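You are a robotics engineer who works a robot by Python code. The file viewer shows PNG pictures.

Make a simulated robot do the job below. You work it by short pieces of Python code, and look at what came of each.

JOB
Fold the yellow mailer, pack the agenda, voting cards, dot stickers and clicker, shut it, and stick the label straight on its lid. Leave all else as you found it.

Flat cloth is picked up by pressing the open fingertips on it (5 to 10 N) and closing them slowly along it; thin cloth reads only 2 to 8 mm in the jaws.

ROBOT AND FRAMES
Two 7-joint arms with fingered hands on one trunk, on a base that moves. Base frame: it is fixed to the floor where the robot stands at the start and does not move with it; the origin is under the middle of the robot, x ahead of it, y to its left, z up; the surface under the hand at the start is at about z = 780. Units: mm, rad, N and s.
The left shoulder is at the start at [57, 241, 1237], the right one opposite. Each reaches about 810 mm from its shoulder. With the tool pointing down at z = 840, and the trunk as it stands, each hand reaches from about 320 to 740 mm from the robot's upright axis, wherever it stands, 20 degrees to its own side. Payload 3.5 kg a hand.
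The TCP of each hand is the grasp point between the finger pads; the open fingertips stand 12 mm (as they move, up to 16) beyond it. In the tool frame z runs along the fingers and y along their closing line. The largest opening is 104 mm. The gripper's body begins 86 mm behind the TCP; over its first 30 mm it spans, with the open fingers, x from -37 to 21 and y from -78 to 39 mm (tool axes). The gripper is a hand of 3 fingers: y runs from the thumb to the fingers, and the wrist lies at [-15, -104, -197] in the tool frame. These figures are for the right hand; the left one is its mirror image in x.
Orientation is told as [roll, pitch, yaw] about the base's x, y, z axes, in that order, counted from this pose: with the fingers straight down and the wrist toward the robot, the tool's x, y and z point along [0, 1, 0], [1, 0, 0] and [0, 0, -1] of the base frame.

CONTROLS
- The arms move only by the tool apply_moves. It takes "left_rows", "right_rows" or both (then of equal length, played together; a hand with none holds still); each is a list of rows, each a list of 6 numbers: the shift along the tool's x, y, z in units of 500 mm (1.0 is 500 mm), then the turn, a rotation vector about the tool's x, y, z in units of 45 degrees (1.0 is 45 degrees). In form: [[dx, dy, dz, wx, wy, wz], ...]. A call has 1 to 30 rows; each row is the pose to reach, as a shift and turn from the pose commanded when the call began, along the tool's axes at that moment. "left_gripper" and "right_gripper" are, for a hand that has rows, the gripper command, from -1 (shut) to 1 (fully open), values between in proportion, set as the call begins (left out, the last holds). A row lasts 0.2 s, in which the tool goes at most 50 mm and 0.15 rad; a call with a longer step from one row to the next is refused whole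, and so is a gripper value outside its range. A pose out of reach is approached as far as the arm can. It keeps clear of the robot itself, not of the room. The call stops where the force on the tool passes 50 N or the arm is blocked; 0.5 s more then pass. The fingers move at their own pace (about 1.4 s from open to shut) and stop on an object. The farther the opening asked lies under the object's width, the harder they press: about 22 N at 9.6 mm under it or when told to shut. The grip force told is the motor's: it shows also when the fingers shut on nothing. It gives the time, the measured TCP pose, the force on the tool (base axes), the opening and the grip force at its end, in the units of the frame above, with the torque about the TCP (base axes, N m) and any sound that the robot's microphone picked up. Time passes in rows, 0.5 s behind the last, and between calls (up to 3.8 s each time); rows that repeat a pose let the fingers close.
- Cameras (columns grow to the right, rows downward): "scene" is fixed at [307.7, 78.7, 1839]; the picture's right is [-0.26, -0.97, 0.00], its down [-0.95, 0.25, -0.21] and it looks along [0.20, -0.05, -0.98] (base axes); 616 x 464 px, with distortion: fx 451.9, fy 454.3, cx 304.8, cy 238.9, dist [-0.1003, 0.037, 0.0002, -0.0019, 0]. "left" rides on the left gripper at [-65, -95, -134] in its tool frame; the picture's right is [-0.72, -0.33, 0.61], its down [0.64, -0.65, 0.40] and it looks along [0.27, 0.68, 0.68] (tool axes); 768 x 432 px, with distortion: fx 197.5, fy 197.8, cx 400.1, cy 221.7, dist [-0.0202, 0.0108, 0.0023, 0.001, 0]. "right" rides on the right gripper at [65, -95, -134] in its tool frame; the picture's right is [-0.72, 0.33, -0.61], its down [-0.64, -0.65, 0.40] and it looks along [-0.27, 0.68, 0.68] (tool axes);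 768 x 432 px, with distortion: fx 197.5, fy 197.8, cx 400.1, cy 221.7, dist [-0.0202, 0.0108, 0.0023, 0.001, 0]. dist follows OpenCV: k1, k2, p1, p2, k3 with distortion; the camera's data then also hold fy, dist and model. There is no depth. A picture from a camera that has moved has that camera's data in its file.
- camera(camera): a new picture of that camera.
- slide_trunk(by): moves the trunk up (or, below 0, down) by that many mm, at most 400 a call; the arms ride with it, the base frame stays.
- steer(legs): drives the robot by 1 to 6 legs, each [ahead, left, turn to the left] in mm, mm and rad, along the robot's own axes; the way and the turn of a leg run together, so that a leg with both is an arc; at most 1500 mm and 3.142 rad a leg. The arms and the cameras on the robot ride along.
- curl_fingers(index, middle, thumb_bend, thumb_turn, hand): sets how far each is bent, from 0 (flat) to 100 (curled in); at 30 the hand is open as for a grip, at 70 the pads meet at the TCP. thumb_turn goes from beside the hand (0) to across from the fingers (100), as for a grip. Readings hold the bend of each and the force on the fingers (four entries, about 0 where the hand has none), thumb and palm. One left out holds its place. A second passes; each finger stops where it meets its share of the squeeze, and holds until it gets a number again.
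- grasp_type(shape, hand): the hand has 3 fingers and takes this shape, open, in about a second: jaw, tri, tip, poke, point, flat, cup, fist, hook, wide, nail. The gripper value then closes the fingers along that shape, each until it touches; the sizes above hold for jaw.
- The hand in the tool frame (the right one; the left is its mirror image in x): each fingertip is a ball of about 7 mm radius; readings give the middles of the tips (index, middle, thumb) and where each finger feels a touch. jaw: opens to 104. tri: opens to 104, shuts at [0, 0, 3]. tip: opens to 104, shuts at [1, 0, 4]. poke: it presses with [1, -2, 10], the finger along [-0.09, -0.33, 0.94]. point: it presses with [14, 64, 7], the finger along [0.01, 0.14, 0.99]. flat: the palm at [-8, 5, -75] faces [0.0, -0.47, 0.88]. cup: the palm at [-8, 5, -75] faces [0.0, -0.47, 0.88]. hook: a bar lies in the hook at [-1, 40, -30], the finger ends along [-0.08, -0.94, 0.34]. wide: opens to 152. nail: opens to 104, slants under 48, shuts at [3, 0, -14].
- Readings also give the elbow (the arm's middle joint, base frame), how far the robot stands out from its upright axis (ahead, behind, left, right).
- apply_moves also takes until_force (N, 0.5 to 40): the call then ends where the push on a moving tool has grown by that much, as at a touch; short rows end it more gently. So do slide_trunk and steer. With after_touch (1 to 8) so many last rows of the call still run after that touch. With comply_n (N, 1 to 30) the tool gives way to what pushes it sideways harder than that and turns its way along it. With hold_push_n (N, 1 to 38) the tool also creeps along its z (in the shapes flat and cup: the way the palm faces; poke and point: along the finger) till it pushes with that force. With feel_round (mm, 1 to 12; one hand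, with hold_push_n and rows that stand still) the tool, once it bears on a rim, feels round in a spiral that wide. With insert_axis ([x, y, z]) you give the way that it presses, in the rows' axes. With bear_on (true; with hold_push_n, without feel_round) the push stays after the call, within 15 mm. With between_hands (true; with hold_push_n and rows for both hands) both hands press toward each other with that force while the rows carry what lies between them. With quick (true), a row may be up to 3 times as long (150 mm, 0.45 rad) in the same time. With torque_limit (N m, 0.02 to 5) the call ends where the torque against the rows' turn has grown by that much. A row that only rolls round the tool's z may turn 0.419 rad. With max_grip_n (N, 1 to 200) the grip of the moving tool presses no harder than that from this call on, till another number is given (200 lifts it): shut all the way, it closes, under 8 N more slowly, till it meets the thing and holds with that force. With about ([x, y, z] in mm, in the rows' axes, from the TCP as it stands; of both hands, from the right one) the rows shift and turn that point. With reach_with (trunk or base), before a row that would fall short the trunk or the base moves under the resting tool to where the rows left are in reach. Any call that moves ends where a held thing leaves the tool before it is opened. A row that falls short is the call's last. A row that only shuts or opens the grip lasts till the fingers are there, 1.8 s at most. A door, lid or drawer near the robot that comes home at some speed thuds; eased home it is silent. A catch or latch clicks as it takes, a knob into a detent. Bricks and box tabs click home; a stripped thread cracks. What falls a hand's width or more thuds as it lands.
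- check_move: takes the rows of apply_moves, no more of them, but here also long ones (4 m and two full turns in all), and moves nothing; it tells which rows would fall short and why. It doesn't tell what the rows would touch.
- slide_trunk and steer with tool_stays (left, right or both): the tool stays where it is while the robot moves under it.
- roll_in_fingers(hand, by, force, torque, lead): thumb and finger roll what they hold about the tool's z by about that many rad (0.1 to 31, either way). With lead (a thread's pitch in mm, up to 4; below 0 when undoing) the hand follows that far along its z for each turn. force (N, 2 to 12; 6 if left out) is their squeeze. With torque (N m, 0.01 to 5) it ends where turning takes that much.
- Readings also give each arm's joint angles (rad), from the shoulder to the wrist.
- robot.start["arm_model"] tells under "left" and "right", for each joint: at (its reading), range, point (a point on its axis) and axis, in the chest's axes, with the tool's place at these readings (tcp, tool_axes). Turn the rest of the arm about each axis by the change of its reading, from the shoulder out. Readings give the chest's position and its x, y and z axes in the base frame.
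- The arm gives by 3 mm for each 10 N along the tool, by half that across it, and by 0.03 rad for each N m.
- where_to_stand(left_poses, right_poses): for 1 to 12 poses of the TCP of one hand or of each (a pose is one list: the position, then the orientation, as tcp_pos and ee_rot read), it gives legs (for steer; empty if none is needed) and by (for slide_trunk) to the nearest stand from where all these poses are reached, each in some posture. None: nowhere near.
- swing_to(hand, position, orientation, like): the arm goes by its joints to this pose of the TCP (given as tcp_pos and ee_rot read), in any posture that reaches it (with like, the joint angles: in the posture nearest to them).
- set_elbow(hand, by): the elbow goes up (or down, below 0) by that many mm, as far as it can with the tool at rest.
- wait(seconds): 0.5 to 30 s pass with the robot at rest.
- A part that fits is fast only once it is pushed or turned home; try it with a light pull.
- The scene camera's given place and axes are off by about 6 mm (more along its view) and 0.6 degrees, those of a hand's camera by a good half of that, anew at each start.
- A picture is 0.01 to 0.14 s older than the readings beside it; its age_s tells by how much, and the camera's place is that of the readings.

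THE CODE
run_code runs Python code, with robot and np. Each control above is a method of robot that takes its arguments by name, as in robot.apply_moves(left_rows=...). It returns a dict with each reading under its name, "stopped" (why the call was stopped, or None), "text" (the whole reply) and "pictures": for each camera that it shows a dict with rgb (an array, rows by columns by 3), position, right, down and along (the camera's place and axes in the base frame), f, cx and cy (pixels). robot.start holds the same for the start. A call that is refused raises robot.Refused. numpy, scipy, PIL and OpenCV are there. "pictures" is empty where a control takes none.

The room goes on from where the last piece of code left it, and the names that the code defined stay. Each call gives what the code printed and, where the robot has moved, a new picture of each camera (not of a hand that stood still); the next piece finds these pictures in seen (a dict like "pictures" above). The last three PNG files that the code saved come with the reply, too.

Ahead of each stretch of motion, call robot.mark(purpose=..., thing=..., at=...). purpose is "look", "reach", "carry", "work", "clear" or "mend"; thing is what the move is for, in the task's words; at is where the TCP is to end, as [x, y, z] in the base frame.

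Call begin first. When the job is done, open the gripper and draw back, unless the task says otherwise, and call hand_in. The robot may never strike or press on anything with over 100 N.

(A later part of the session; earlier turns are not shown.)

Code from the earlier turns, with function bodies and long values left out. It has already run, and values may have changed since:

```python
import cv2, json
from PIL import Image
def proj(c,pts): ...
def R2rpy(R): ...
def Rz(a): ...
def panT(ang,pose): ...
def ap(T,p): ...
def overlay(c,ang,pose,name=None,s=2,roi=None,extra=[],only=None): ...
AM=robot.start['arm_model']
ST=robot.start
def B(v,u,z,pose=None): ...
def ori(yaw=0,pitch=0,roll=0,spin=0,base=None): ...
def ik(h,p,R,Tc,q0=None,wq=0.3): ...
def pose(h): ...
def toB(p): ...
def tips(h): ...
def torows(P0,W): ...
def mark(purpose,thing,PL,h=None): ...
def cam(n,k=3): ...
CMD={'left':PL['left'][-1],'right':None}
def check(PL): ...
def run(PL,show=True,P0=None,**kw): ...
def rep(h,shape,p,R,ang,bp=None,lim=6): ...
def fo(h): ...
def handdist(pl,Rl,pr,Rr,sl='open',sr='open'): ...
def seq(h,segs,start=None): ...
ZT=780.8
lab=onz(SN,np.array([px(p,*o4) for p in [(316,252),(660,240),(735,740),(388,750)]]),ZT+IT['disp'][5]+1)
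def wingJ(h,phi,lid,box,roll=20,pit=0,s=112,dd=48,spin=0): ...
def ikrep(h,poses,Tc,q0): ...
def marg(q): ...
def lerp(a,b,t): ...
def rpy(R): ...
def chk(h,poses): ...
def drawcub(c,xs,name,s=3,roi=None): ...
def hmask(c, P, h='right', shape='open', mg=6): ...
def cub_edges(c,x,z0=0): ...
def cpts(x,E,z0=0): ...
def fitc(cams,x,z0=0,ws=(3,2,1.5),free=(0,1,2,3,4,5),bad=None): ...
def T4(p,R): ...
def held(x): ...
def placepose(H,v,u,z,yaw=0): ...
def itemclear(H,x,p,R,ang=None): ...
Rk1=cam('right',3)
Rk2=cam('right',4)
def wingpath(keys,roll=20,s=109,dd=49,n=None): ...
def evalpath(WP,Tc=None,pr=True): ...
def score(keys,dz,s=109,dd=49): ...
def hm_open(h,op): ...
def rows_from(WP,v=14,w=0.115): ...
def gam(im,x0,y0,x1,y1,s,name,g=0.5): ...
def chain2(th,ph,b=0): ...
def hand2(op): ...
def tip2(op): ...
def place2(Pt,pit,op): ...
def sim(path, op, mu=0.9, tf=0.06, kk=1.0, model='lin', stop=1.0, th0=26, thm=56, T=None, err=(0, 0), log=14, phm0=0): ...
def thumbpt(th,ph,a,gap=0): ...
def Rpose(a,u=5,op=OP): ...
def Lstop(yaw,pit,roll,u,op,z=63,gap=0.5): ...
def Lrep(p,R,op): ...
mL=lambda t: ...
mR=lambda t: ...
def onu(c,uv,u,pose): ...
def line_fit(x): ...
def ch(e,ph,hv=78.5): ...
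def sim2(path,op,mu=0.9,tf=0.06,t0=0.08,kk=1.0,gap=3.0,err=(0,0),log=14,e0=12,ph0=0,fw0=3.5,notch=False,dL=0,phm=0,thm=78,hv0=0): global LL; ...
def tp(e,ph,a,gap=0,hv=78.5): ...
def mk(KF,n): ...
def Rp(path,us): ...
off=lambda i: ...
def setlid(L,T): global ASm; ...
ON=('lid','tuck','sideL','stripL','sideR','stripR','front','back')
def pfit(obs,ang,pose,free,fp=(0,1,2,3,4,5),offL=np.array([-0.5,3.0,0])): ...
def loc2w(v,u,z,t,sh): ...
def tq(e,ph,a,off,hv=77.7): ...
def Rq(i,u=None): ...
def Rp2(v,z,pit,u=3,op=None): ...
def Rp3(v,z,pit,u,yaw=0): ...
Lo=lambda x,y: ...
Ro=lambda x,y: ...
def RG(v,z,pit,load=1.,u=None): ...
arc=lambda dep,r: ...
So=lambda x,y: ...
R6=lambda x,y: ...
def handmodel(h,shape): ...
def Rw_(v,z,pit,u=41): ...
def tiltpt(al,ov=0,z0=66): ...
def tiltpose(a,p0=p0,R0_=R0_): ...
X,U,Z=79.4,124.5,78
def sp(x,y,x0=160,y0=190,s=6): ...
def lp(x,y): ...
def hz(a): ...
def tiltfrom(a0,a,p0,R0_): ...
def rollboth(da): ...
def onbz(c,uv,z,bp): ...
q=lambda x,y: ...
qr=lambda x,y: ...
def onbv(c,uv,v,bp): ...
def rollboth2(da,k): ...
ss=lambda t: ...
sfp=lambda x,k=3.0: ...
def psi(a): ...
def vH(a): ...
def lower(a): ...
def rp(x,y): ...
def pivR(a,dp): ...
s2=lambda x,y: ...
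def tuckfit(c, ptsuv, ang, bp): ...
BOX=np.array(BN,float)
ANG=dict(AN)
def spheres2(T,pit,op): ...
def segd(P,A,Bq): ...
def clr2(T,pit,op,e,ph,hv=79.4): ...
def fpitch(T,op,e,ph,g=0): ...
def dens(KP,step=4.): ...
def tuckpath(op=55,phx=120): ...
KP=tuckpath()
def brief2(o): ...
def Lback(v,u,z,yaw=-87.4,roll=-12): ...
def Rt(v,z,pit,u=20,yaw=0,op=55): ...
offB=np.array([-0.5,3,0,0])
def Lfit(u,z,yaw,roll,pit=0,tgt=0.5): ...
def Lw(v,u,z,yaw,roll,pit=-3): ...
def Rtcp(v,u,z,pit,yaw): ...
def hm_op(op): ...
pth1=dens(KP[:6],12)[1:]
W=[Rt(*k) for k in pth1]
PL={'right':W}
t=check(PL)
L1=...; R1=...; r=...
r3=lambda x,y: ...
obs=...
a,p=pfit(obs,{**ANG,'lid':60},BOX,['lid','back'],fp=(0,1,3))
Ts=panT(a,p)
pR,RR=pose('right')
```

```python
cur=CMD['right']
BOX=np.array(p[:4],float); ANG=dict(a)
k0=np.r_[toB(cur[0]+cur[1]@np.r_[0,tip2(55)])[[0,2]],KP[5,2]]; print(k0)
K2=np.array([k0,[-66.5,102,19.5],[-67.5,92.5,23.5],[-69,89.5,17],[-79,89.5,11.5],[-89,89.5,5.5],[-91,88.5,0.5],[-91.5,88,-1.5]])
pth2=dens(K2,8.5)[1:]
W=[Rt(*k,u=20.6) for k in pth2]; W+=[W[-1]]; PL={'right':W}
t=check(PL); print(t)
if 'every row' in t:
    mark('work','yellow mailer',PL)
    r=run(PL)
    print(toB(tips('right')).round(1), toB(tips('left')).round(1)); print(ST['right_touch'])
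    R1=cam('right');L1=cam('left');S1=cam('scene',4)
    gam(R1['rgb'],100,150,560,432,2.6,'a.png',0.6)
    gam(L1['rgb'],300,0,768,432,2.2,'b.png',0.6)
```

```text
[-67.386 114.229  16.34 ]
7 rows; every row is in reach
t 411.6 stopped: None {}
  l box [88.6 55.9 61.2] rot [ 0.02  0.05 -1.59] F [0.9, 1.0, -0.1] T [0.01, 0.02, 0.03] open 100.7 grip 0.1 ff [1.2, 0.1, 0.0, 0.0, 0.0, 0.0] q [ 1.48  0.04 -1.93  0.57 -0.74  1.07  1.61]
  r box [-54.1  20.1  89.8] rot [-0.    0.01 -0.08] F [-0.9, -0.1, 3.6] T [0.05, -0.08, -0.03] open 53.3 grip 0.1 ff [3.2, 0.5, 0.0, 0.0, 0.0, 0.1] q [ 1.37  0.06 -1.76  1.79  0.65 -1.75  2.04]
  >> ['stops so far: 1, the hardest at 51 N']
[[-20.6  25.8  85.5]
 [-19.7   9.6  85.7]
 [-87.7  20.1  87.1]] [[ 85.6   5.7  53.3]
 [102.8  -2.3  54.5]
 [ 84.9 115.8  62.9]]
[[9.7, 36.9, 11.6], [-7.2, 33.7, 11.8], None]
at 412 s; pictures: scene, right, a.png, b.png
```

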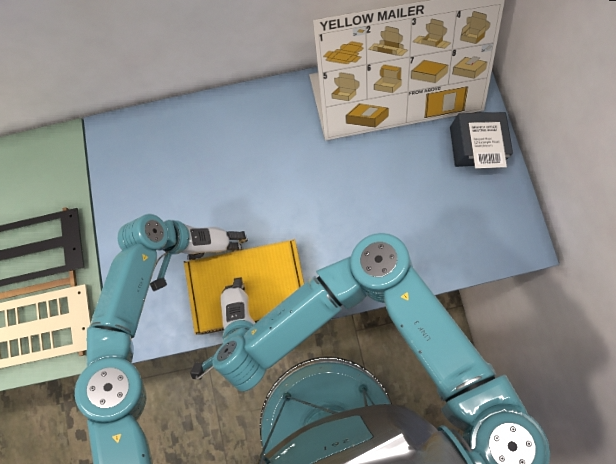

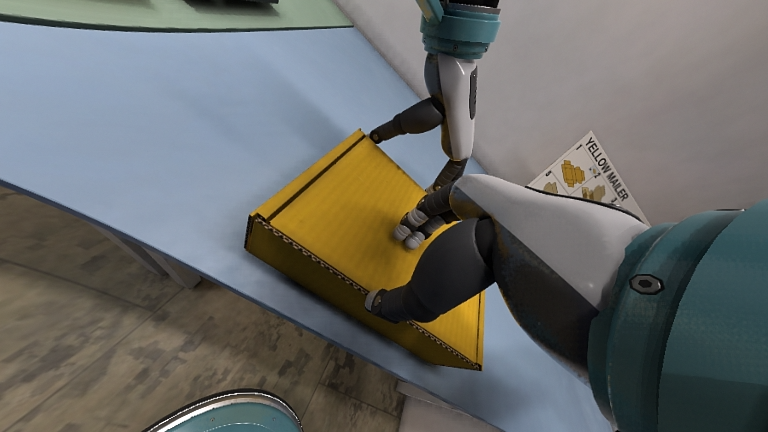

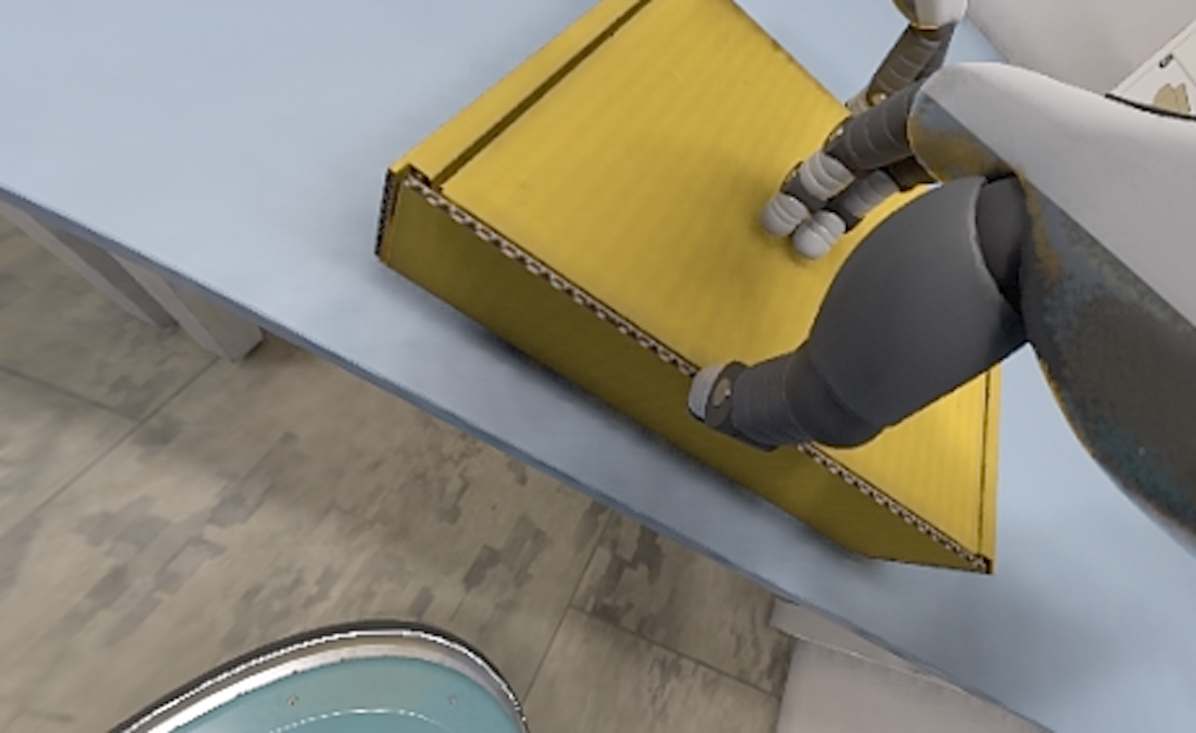

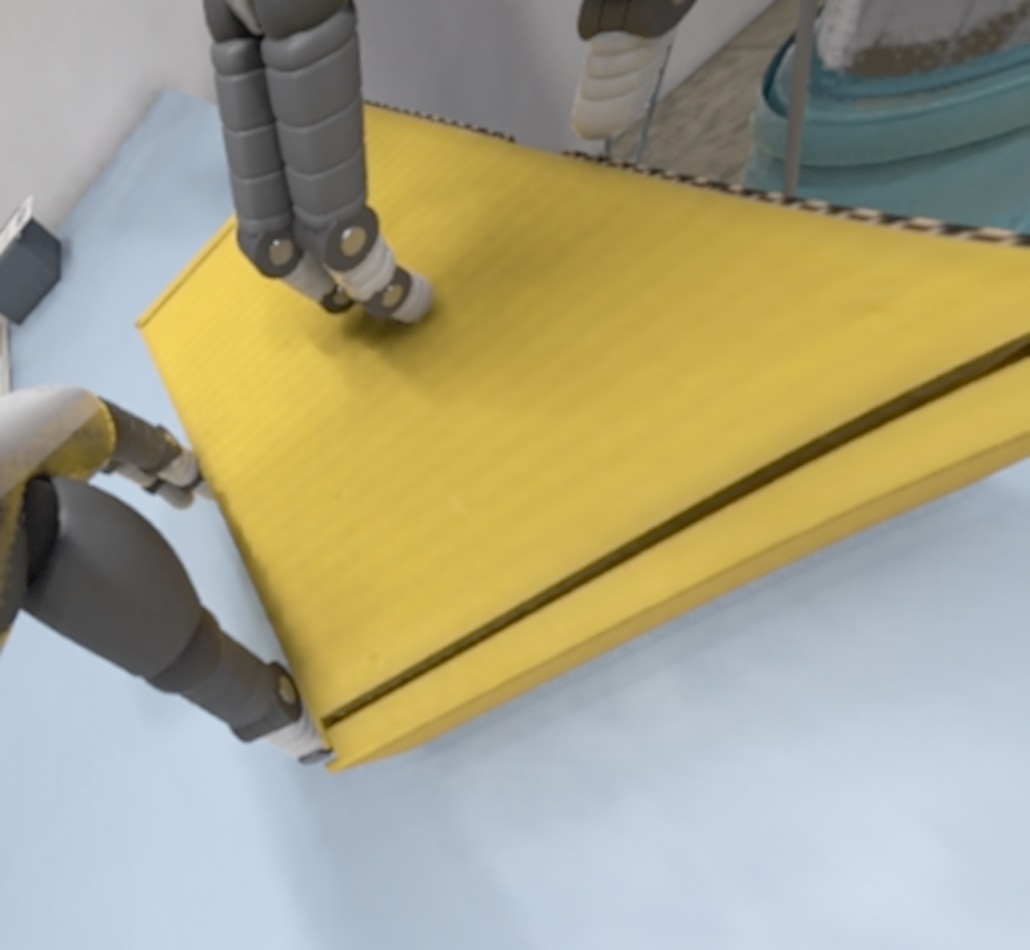

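```python
S1=cam('scene',8)
gam(S1['rgb'],435,95,525,185,11,'a.png',0.9)
for c,n in ((Rk1,'b.png'),(Rk2,'c.png')):
    uv=proj(c,np.array([[610,-432,840.]]))[0]; print(uv,c['position'].round(0))
    x,y=int(uv[0]),int(uv[1]); x0=int(np.clip(x-110,0,768-220)); y0=int(np.clip(y-90,0,432-180))
    gam(c['rgb'],x0,y0,x0+220,y0+180,5,n,0.7)
print(lab)
```

```text
[444.746 158.351] [ 375. -265.  958.]
[464.206 143.442] [ 378. -259.  924.]
[[ 676.047 -409.667  854.832]
 [ 659.928 -485.097  854.832]
 [ 548.532 -459.82   854.832]
 [ 565.473 -385.729  854.832]]
at 412 s; pictures: a.png, b.png, c.png
```

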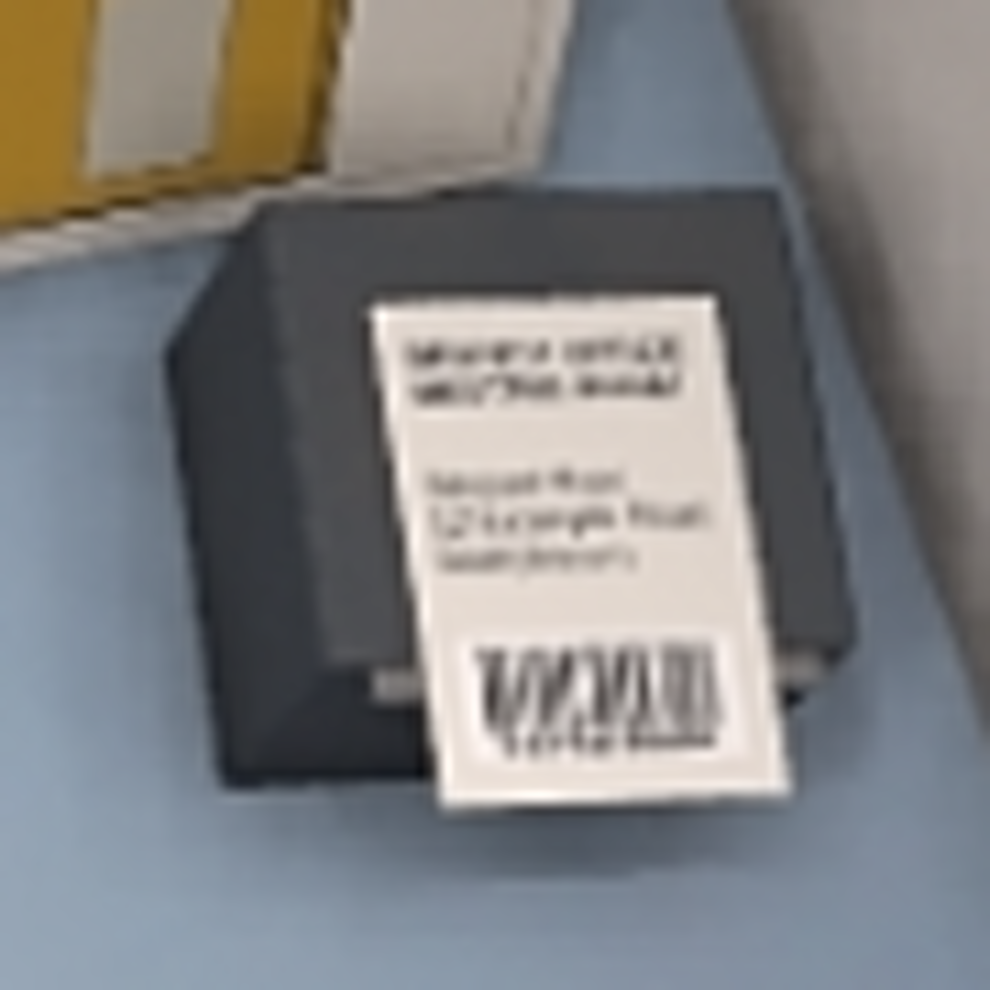

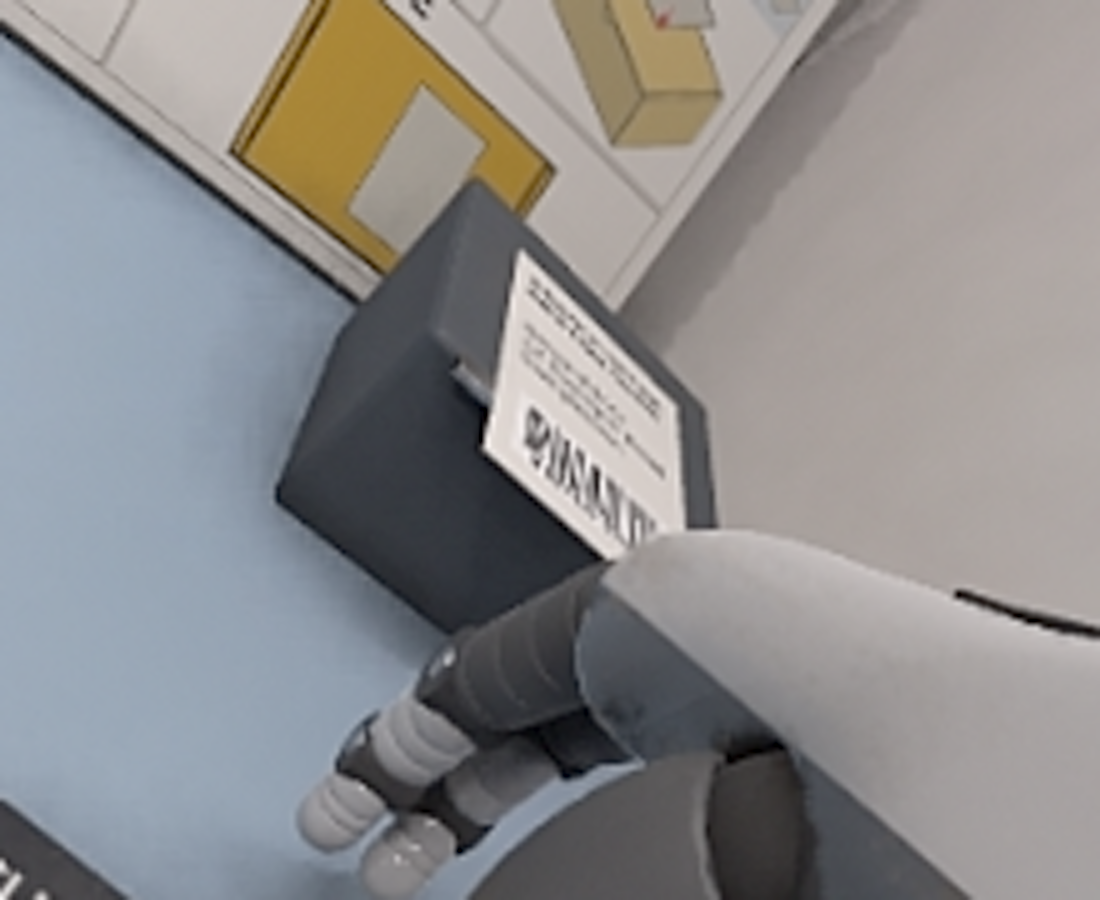

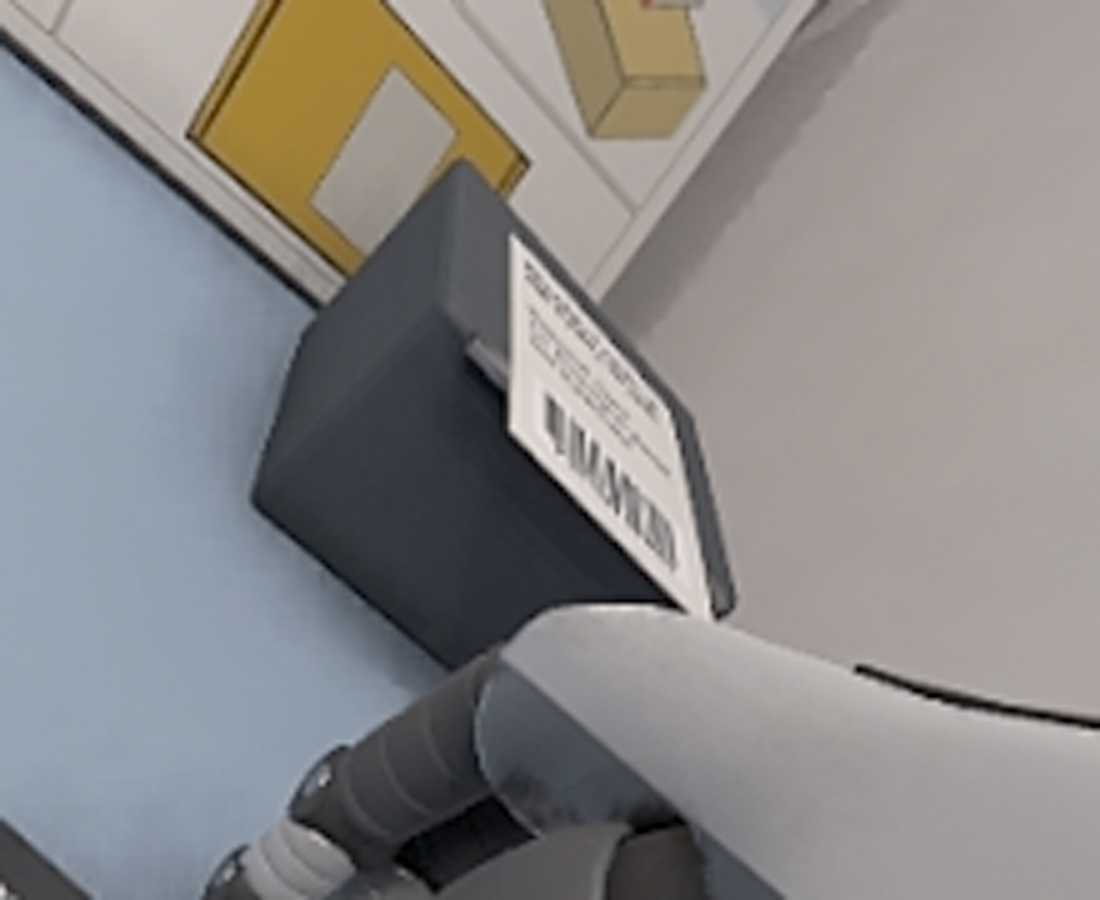

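```python
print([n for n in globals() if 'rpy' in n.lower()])
labN=(lab[2]+lab[3])/2; labF=(lab[0]+lab[1])/2; ax_=(labF-labN)/np.linalg.norm(labF-labN); LYAW=np.arctan2(ax_[1],ax_[0]); print(labN,np.degrees(LYAW))
def LF(x,y,z): return labN+Rz(LYAW)@np.array([x,y,z],float)
def Lori(pit,yaw=0): return ori(yaw,pit,base=LYAW)
def topose(P_): return [float(x) for x in np.r_[P_[0],R2rpy(P_[1])]]
grasp=(LF(11,0,0),Lori(65)); pre=(LF(-40,0,12),Lori(65)); lift=(LF(-10,0,70),Lori(68))
place=(B(-44,0,110),ori(0,72)); wd=(B(-85,0,105),ori(0,72))
def Lpin(v,u,z,yaw=-80): 
    R=ori(yaw,0,0); return B(v,u,z)-R@np.array([0,0,4.]),R
for nm,kw in [('grasp',dict(right_poses=[topose(x) for x in (pre,grasp,lift)])),
              ('place',dict(right_poses=[topose(x) for x in (place,wd)],left_poses=[topose(Lpin(45,0,90)),topose(Lpin(-45,0,86))])),
              ('both',dict(right_poses=[topose(x) for x in (pre,grasp,lift,place,wd)])),
              ('all',dict(right_poses=[topose(x) for x in (pre,grasp,lift,place,wd)],left_poses=[topose(Lpin(45,0,90)),topose(Lpin(-45,0,86))]))]:
    try: r=robot.where_to_stand(**kw); print(nm,r['text'])
    except Exception as e: print(nm,e)
```

```text
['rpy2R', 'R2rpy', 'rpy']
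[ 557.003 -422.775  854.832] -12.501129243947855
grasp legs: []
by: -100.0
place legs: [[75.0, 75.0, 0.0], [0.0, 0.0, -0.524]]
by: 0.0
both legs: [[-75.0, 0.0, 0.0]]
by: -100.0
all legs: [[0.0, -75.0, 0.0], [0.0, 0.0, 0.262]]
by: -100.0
at 412 s; pictures: scene
```

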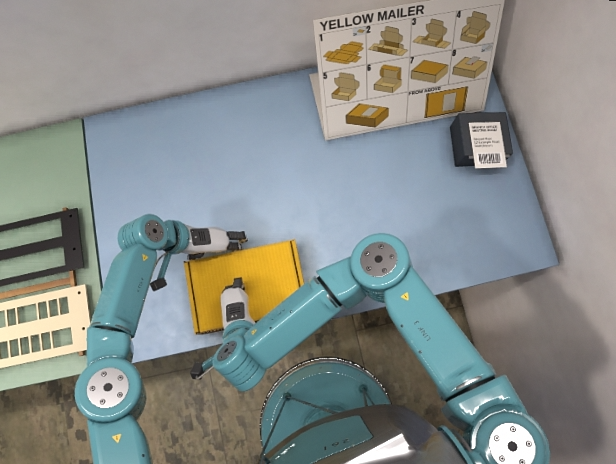

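```python
def Tst(x,y,h,z=0):
    T=np.eye(4); T[:3,:3]=Rz(h); T[:3,3]=[x,y,z]; return T
NOW=Tst(-17.3,101.7,0.194)
def emu(P_,st): 
    M=NOW@np.linalg.inv(Tst(*st)); return ap(M,P_[0]),M[:3,:3]@P_[1]
def chk2(h,W):
    t=robot.check_move(**{h+'_rows':torows(pose(h),W)})['text'].split('\n')[0]; return t.replace('hand would fall short','short')[:120]
up=(B(-54,-20,170),ori(0,10)); mid=(np.array([470,-150,1000.]),ori(-5,40))
for dz in (0,-60,-100,-150):
    st=(-17.3,101.7,0.194,dz)
    for pit in (60,65,70):
        W=[up,mid]+[emu(x,st) for x in ((LF(-40,0,12),Lori(pit)),(LF(11,0,0),Lori(pit)),(LF(-10,0,70),Lori(pit)))]
        print(dz,pit,chk2('right',W))
```

```text
0 60 right short: row 2, 3 (row 2: joint 4 at its end (1 is at the shoulder); short by 157.0 mm and 0.244 rad; another postur
0 65 right short: row 2, 3 (row 2: joint 4 at its end (1 is at the shoulder); short by 157.0 mm and 0.244 rad; another postur
0 70 right short: row 2, 3, 4 (row 2: joint 4 at its end (1 is at the shoulder); short by 157.0 mm and 0.244 rad; another pos
-60 60 right short: row 2, 3 (row 2: joint 4 at its end (1 is at the shoulder); short by 157.0 mm and 0.244 rad; another postur
-60 65 right short: row 2, 3 (row 2: joint 4 at its end (1 is at the shoulder); short by 157.0 mm and 0.244 rad; another postur
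-60 70 right short: row 2, 3 (row 2: joint 4 at its end (1 is at the shoulder); short by 157.0 mm and 0.244 rad; another postur
-100 60 right short: row 2, 3, 4 (row 2: joint 4 at its end (1 is at the shoulder); short by 157.0 mm and 0.244 rad; another pos
-100 65 right short: row 2, 3, 4 (row 2: joint 4 at its end (1 is at the shoulder); short by 157.0 mm and 0.244 rad; another pos
-100 70 right short: row 2, 3, 4 (row 2: joint 4 at its end (1 is at the shoulder); short by 157.0 mm and 0.244 rad; another pos
-150 60 right short: row 2, 3, 4, 5 (row 2: joint 4 at its end (1 is at the shoulder); short by 157.0 mm and 0.244 rad; another 
-150 65 right short: row 2, 3, 4, 5 (row 2: joint 4 at its end (1 is at the shoulder); short by 157.0 mm and 0.244 rad; another 
-150 70 right short: row 2, 3, 4, 5 (row 2: joint 4 at its end (1 is at the shoulder); short by 157.0 mm and 0.244 rad; another
at 412 s; pictures: scene
```

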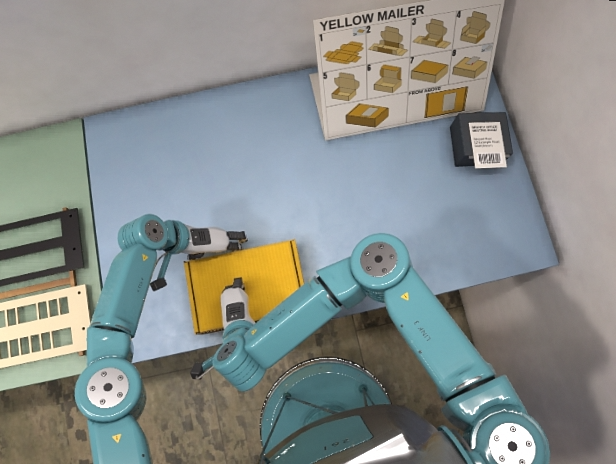

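```python
print(np.round(AM['right']['range'],2).tolist())
Tc=np.eye(4); Tc[:3,:3]=np.array(ST['chest axes']).T; Tc[:3,3]=ST['chest position']
q0=ST['right_joint angles']
up=(B(-45,-20,130),ori(0,8)); mid=(np.array([540,-120,930.]),ori(-5,25))
for P_ in [up,mid,(LF(-40,0,12),Lori(60)),(LF(11,0,0),Lori(60)),(LF(11,0,0),Lori(68)),(LF(-10,0,70),Lori(68))]:
    q,e,el,wr=ik('right',*P_,Tc,q0); q0=q; print(q.round(2),round(e,1),el.round(0),wr.round(0))
for dz in (0,-60,-100):
    st=(-17.3,101.7,0.194,dz)
    for pit in (60,65,70):
        W=[up,mid]+[emu(x,st) for x in ((LF(-30,0,12),Lori(pit)),(LF(11,0,0),Lori(pit)),(LF(0,0,70),Lori(pit)))]
        print(dz,pit,chk2('right',W))
```

```text
[[-1.15, 2.97], [-0.4, 2.57], [-2.57, 2.57], [0.03, 2.51], [-2.86, 2.86], [-2.01, 2.01], [-3.0, 3.0]]
[ 1.62  0.1  -1.94  2.02  0.73 -1.78  2.27] 0.0 [ 391.  -67. 1182.] [ 266.  167. 1092.]
[ 1.12  1.16 -1.5   2.23  0.   -1.38  1.71] 0.0 [ 266. -359. 1135.] [ 362. -105. 1065.]
[ 0.22  1.35 -1.18  1.45 -1.2  -1.28  2.86] 0.0 [ 169. -401. 1123.] [ 297. -380.  875.]
[ 0.13  1.17 -0.81  1.22 -1.4  -1.01  2.89] 0.0 [ 166. -382. 1076.] [ 347. -392.  863.]
[ 0.13  1.04 -0.72  1.07 -1.57 -1.1   2.95] 3.3 [ 164. -363. 1044.] [ 348. -388.  834.]
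[-0.25  1.24 -0.39  1.46 -1.42 -1.11  2.8 ] 0.0 [ 134. -401. 1104.] [ 327. -387.  902.]
0 60 every row is in reach
0 65 every row is in reach
0 70 right short: row 4 (row 4: joint 7 at its end (1 is at the shoulder); short by 5.0 mm and 0.0 rad; another posture of th
-60 60 every row is in reach
-60 65 every row is in reach
-60 70 every row is in reach
-100 60 every row is in reach
-100 65 every row is in reach
-100 70 every row is in reach
at 412 s; pictures: scene
```

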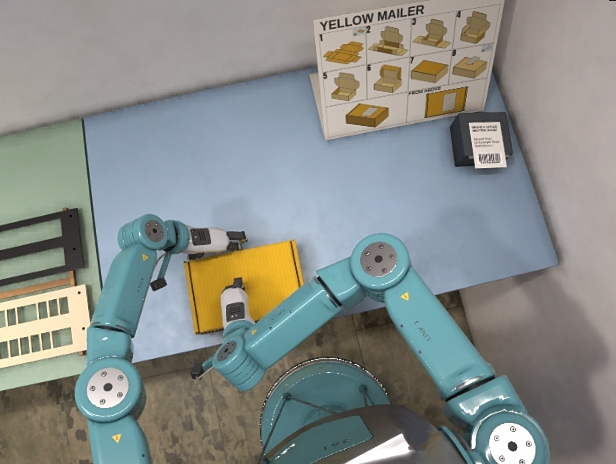

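```python
chain0=[up,mid,(LF(-30,0,12),Lori(62)),(LF(11,0,0),Lori(62)),(LF(0,0,80),Lori(64))]
def Lpin(v,u,z,yaw=-70,pit=0,roll=0): 
    R=ori(yaw,pit,roll); return B(v,u,z)-R@np.array([0,0,4.]),R
for st in [(-60,300,-0.15,0),(-60,300,-0.15,-80),(-20,250,-0.3,0),(20,190,-0.33,0),(-60,200,-0.15,0),(-60,200,-0.15,-80),(-90,100,0.19,-100),(-40,330,-0.4,0),(-40,380,-0.3,0)]:
    out=[]
    for pit in (66,74):
        W=chain0+[emu(x,st) for x in ((B(-20,-150,190),ori(0,64)),(B(-44,0,150),ori(0,pit)),(B(-44,0,108),ori(0,pit)),(B(-85,0,104),ori(0,pit)))]
        out.append(chk2('right',W)[:75])
    WL=[(pose('left')[0]+[-30,0,60],pose('left')[1])]+[emu(x,st) for x in (Lpin(50,0,140),Lpin(50,0,88),Lpin(-45,0,86))]
    print(st,out,'| L',chk2('left',WL)[:70])
```

```text
(-60, 300, -0.15, 0) ['every row is in reach', 'every row is in reach'] | L left short: row 4 (row 4: the arm would meet the other arm; short by 1
(-60, 300, -0.15, -80) ['every row is in reach', 'every row is in reach'] | L left short: row 4 (row 4: the arm would meet the other arm; short by 4
(-20, 250, -0.3, 0) ['every row is in reach', 'every row is in reach'] | L every row is in reach
(20, 190, -0.33, 0) ["right short: row 7 (row 7: the arm would meet the robot's body; short by 10", 'every row is in reach'] | L every row is in reach
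(-60, 200, -0.15, 0) ['every row is in reach', 'every row is in reach'] | L every row is in reach
(-60, 200, -0.15, -80) ['every row is in reach', 'every row is in reach'] | L every row is in reach
(-90, 100, 0.19, -100) ['every row is in reach', 'every row is in reach'] | L every row is in reach
(-40, 330, -0.4, 0) ['every row is in reach', 'every row is in reach'] | L every row is in reach
(-40, 380, -0.3, 0) ['every row is in reach', 'every row is in reach'] | L left short: row 4 (row 4: joint 3, 7 at its end (1 is at the shoulder)
at 412 s; pictures: scene
```

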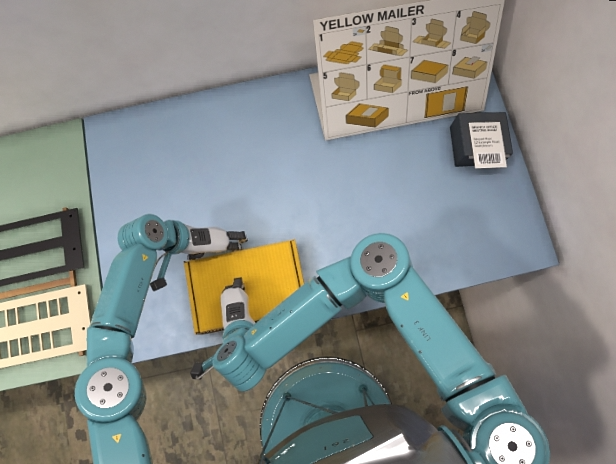

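```python
p,R=pose('right'); W=[(p-[0,0,z],R) for z in (1.5,3,3.5,3.5)]
PL={'right':W}; mark('work','yellow mailer',PL)
r=run(PL,P0={'right':(p,R)})
print(toB(tips('right')).round(1),r.get('right_mean force'))
R1=cam('right');L1=cam('left')
gam(R1['rgb'],220,110,500,390,3.6,'a.png',0.6)
```

```text
t 412.9 stopped: None {}
  l box [88.6 55.4 61.2] rot [ 0.02  0.05 -1.59] F [0.4, -0.7, -0.1] T [-0.03, 0.03, 0.05] open 100.8 grip 0.0 ff [1.0, 0.0, 0.1, 0.0, 0.0, 0.0] q [ 1.48  0.04 -1.93  0.57 -0.74  1.07  1.61]
  r box [-54.9  20.6  87.2] rot [-0.    0.02 -0.08] F [-0.7, -0.4, 3.3] T [0.02, -0.11, -0.06] open 54.8 grip 0.0 ff [3.0, 0.1, 0.0, 0.0, 0.0, 0.1] q [ 1.37  0.06 -1.76  1.78  0.65 -1.74  2.04]
  >> ['stops so far: 1, the hardest at 51 N']
[[-20.3  26.4  82. ]
 [-21.3   9.1  83. ]
 [-89.7  21.   85.7]] None
at 413 s; pictures: scene, right, a.png
```

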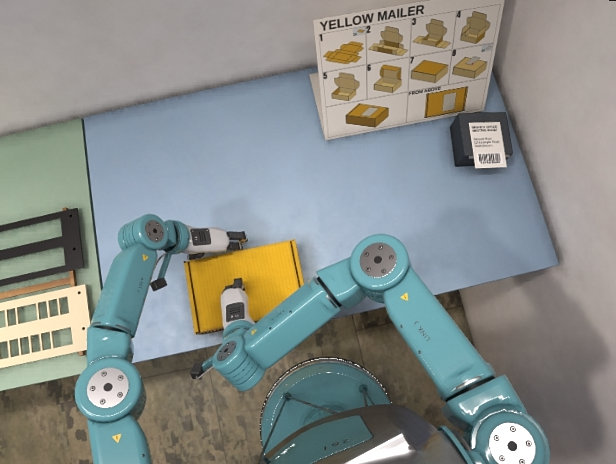

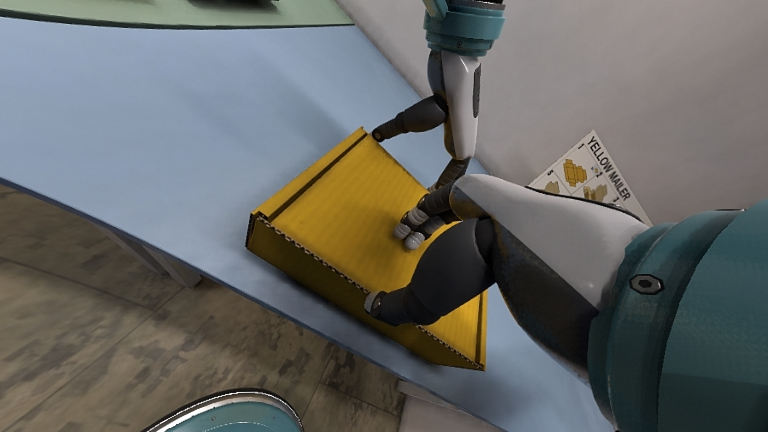

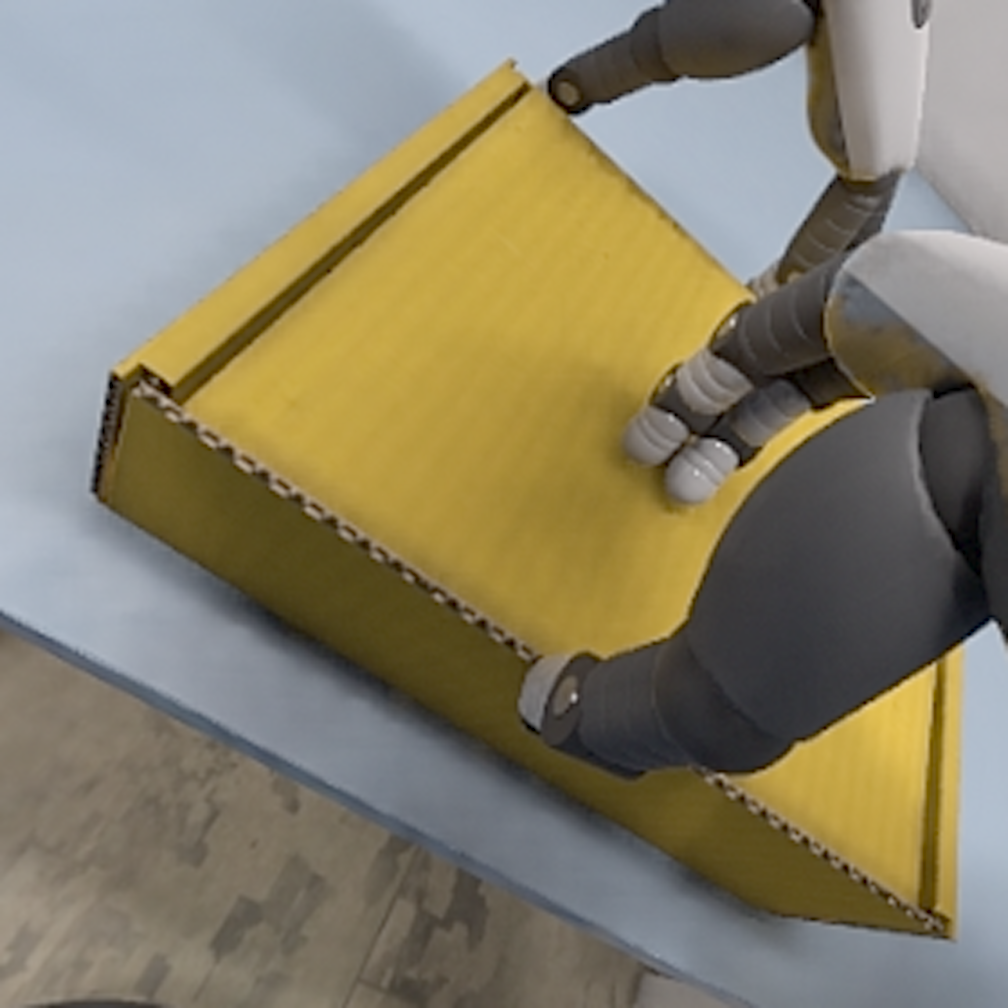

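```python
STAND=(-60,200,-0.15,0)
Lpark=emu(Lpin(50,70,175),STAND); print(Lpark[0].round(0),np.round(R2rpy(Lpark[1]),2))
pL,RL=pose('left'); p,R=pose('right')
WLp=[(pL+(B(10,0,25)-B(0,0,0)),RL),(pL+(B(5,10,90)-B(0,0,0)),lerp((pL,RL),Lpark,0.3)[1]),Lpark]
WRp=[(p+[0,0,35],R),(B(-35,-50,150),ori(0,10)),(np.array([545,-130,930.]),ori(-6,28)),(LF(-35,40,55),Lori(56)),(LF(-30,0,4),Lori(62))]
CMD['right']=None; CMD['left']=None
WR_=seq('right',[(WRp,44,0.135,2)]); WL_=seq('left',[(WLp,22,0.1,2)]); n=len(WR_); print(n,len(WL_))
WL_=WL_+[WL_[-1]]*(n-len(WL_)); PL={'right':WR_,'left':WL_}
print(check(PL))
print(min(handdist(*a,*b,100,55)[0] for a,b in zip(WL_,WR_)))
print([rep('left',o,*WL_[i],{**ANG,'lid':90,'tuck':90},BOX+offB,8) for i,o in zip(range(5),(90,75,60,45,30))])
S_,N_=handmodel('right',45)
for P_ in WR_[-6:]+[(LF(11,0,0),Lori(62))]:
    Wd=P_[0]+S_[:,:3]@P_[1].T; z=Wd[:,2]-S_[:,3]-ZT; print((Rz(-LYAW)@(P_[0]-labN)).round(0),round(z.min(),1),N_[z.argmin()])
```

```text
[491. 341. 960.] [ 0.    0.   -0.96]
18 11
18 rows; every row is in reach
69.3
[{'back/index': 1.6, 'back/thumb': 1.9, 'lid/index': 1.6, 'lid/thumb': 1.9, 'wingL/thumb': 7.3}, {}, {}, {}, {}]
[-54. 157.  65.] 109.0 thumb
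[-47. 114.  60.] 102.7 thumb
[-40.  72.  53.] 93.9 thumb
[-34.  32.  38.] 77.9 thumb
[-31.   9.  16.] 49.0 cam
[-30.  -0.   4.] 32.8 cam
[11. -0.  0.] 28.8 cam
at 413 s; pictures: scene
```

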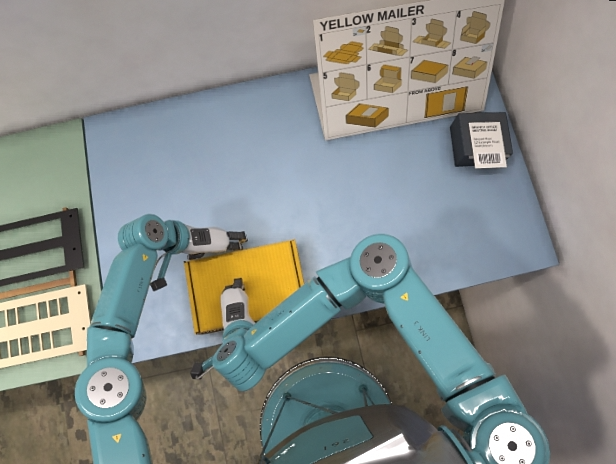

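```python
mark('reach','label',PL,'right')
r=run(PL,right_gripper=2*45/152-1,left_gripper=2*10/104-1)
R1=cam('right');L1=cam('left');S1=cam('scene',5)
gam(R1['rgb'],250,100,560,360,3.6,'a.png',0.7)
gam(L1['rgb'],300,0,768,432,2.2,'b.png',0.6)
gam(S1['rgb'],160,210,320,370,6,'c.png',0.7)
```

```text
t 417.1 stopped: None {}
  l box [ 33.5 154.8 178.8] rot [ 0.    0.   -0.96] F [0.0, -1.0, 0.2] T [0.01, 0.0, 0.02] open 10.5 grip 0.1 ff [0.0, 0.0, 0.0, 0.0, 0.1, 0.0] q [ 1.99  0.62 -2.23  1.57 -0.88  0.54  2.49]
  r box [ 132.3 -594.6   72.3] rot [ 0.   -1.08 -0.22] F [-1.1, 0.2, 0.8] T [-0.01, -0.02, -0.01] open 45.4 grip 0.0 ff [0.0, 0.0, 0.1, 0.0, 0.0, 0.0] q [ 0.91  1.24 -2.09  1.32 -1.   -1.47  3.  ]
  >> ['stops so far: 1, the hardest at 51 N']
at 417 s; pictures: scene, right, left, a.png, b.png, c.png
```

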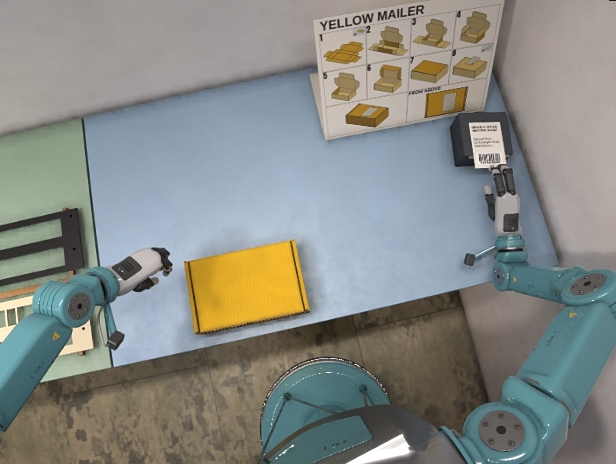

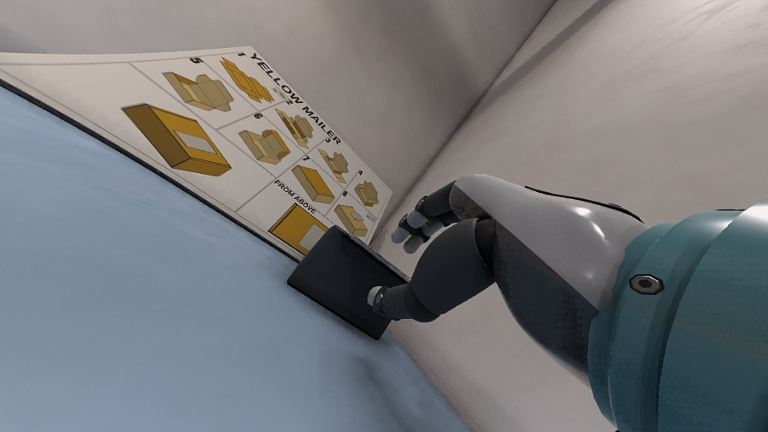

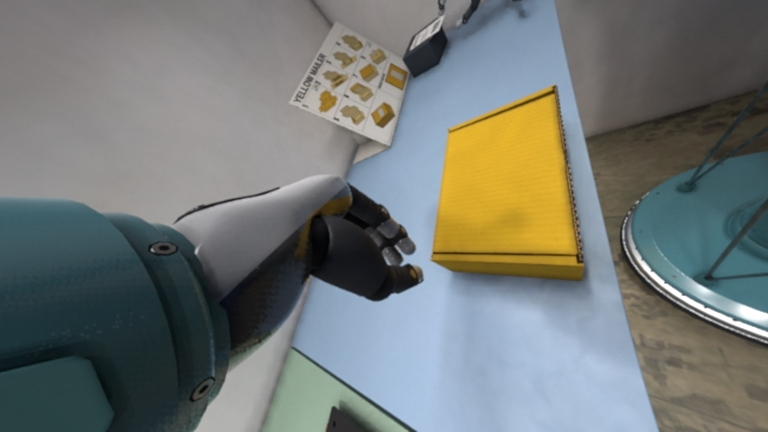

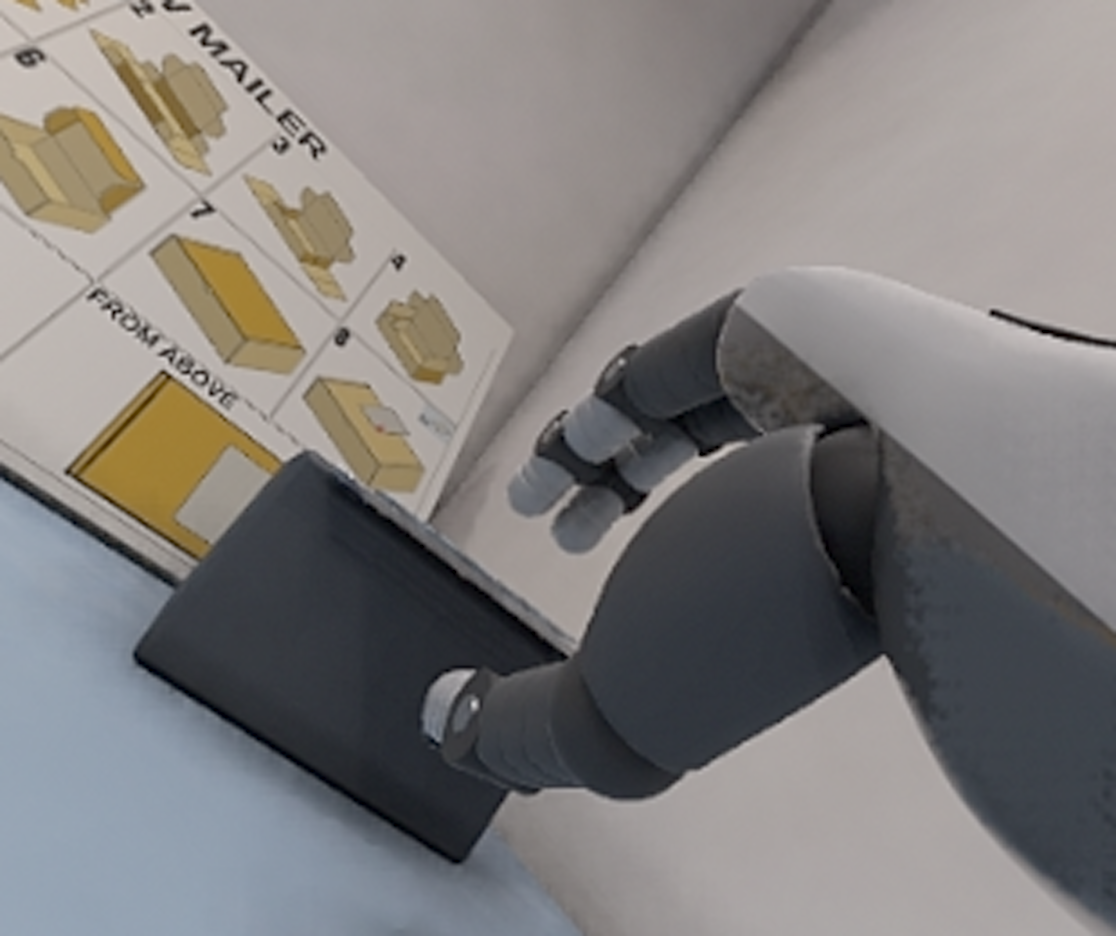

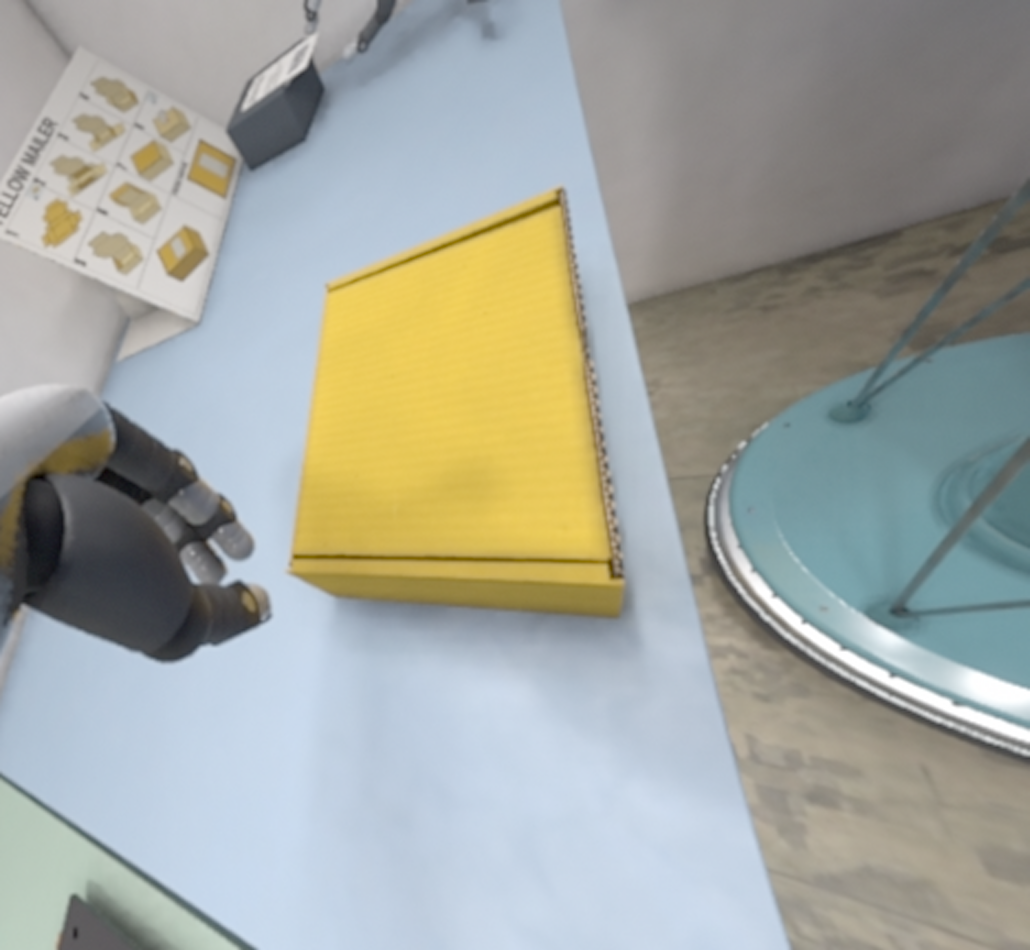

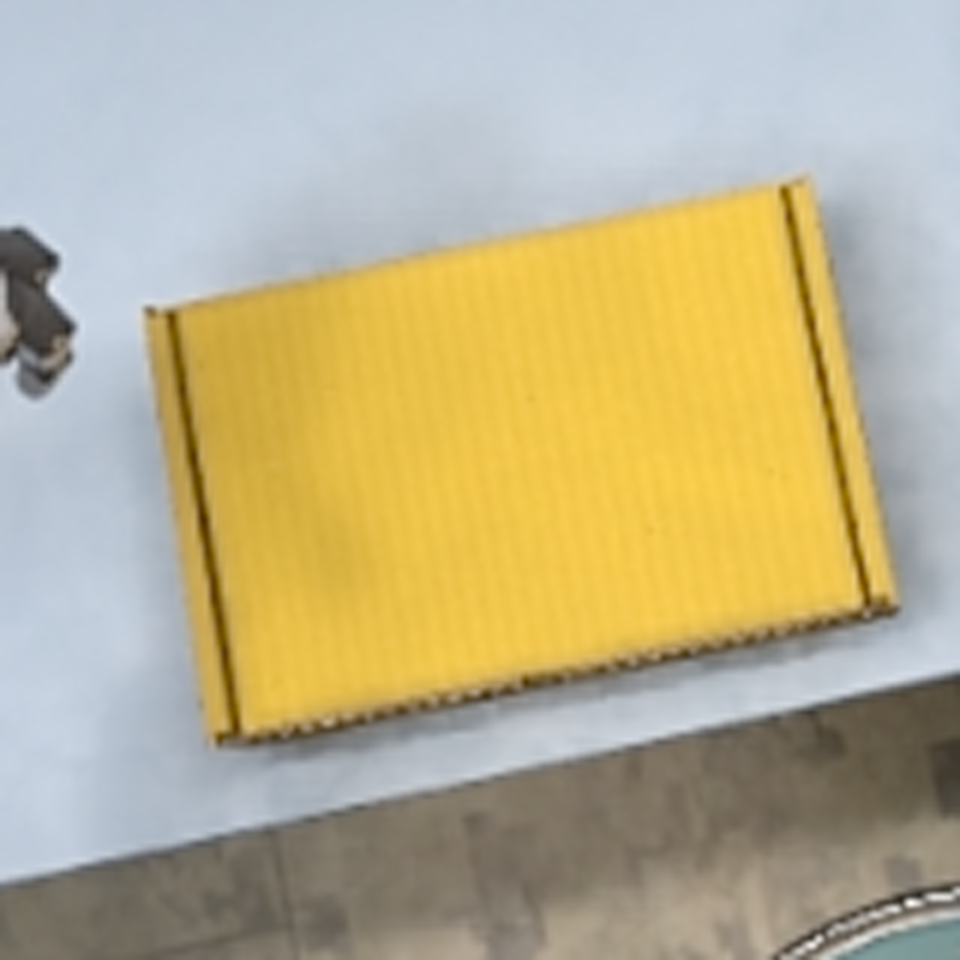

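```python
toL=lambda P_:(np.atleast_2d(P_)-labN)@Rz(LYAW)
print(toL(pose('right')[0]).round(1),toL(tips('right')).round(1), toL(R1['position']).round(1))
R1=cam('right',8); S1=cam('scene',8); Rk3=R1; Sk3=S1
def ov(c,roi,s,name,polys,pts=[],g=0.55):
    x0,y0,x1,y1=roi; a=cv2.resize(c['rgb'][y0:y1,x0:x1].astype(np.float32),None,fx=s,fy=s,interpolation=cv2.INTER_CUBIC).clip(0,255)/255; o=np.ascontiguousarray((255*a**g).astype(np.uint8))
    for q in polys:
        uv=(proj(c,np.array(q))-[x0,y0]+0.5)*s-0.5
        for k in range(len(uv)): cv2.line(o,tuple((uv[k]*16).astype(int)),tuple((uv[(k+1)%len(uv)]*16).astype(int)),(255,0,60),1,cv2.LINE_AA,4)
    for P_ in pts:
        uv=(proj(c,np.array([P_]))[0]-[x0,y0]+0.5)*s-0.5; cv2.circle(o,tuple((uv*16).astype(int)),48,(0,255,0),1,cv2.LINE_AA,4)
    Image.fromarray(o).save(name)
ov(R1,(315,205,425,325),9,'a.png',[lab],tips('right'),0.45)
gam(R1['rgb'],315,205,425,325,9,'b.png',0.45)
ov(S1,(450,110,540,210),10,'c.png',[lab],tips('right'),0.9)
```

```text
[[-28.5   1.4  -1.7]] [[-10.8   7.5  21.3]
 [-11.1  -9.5  22.9]
 [-39.8   1.3 -30.3]] [[-187.6   64.5  -18.1]]
at 417 s; pictures: a.png, b.png, c.png
```

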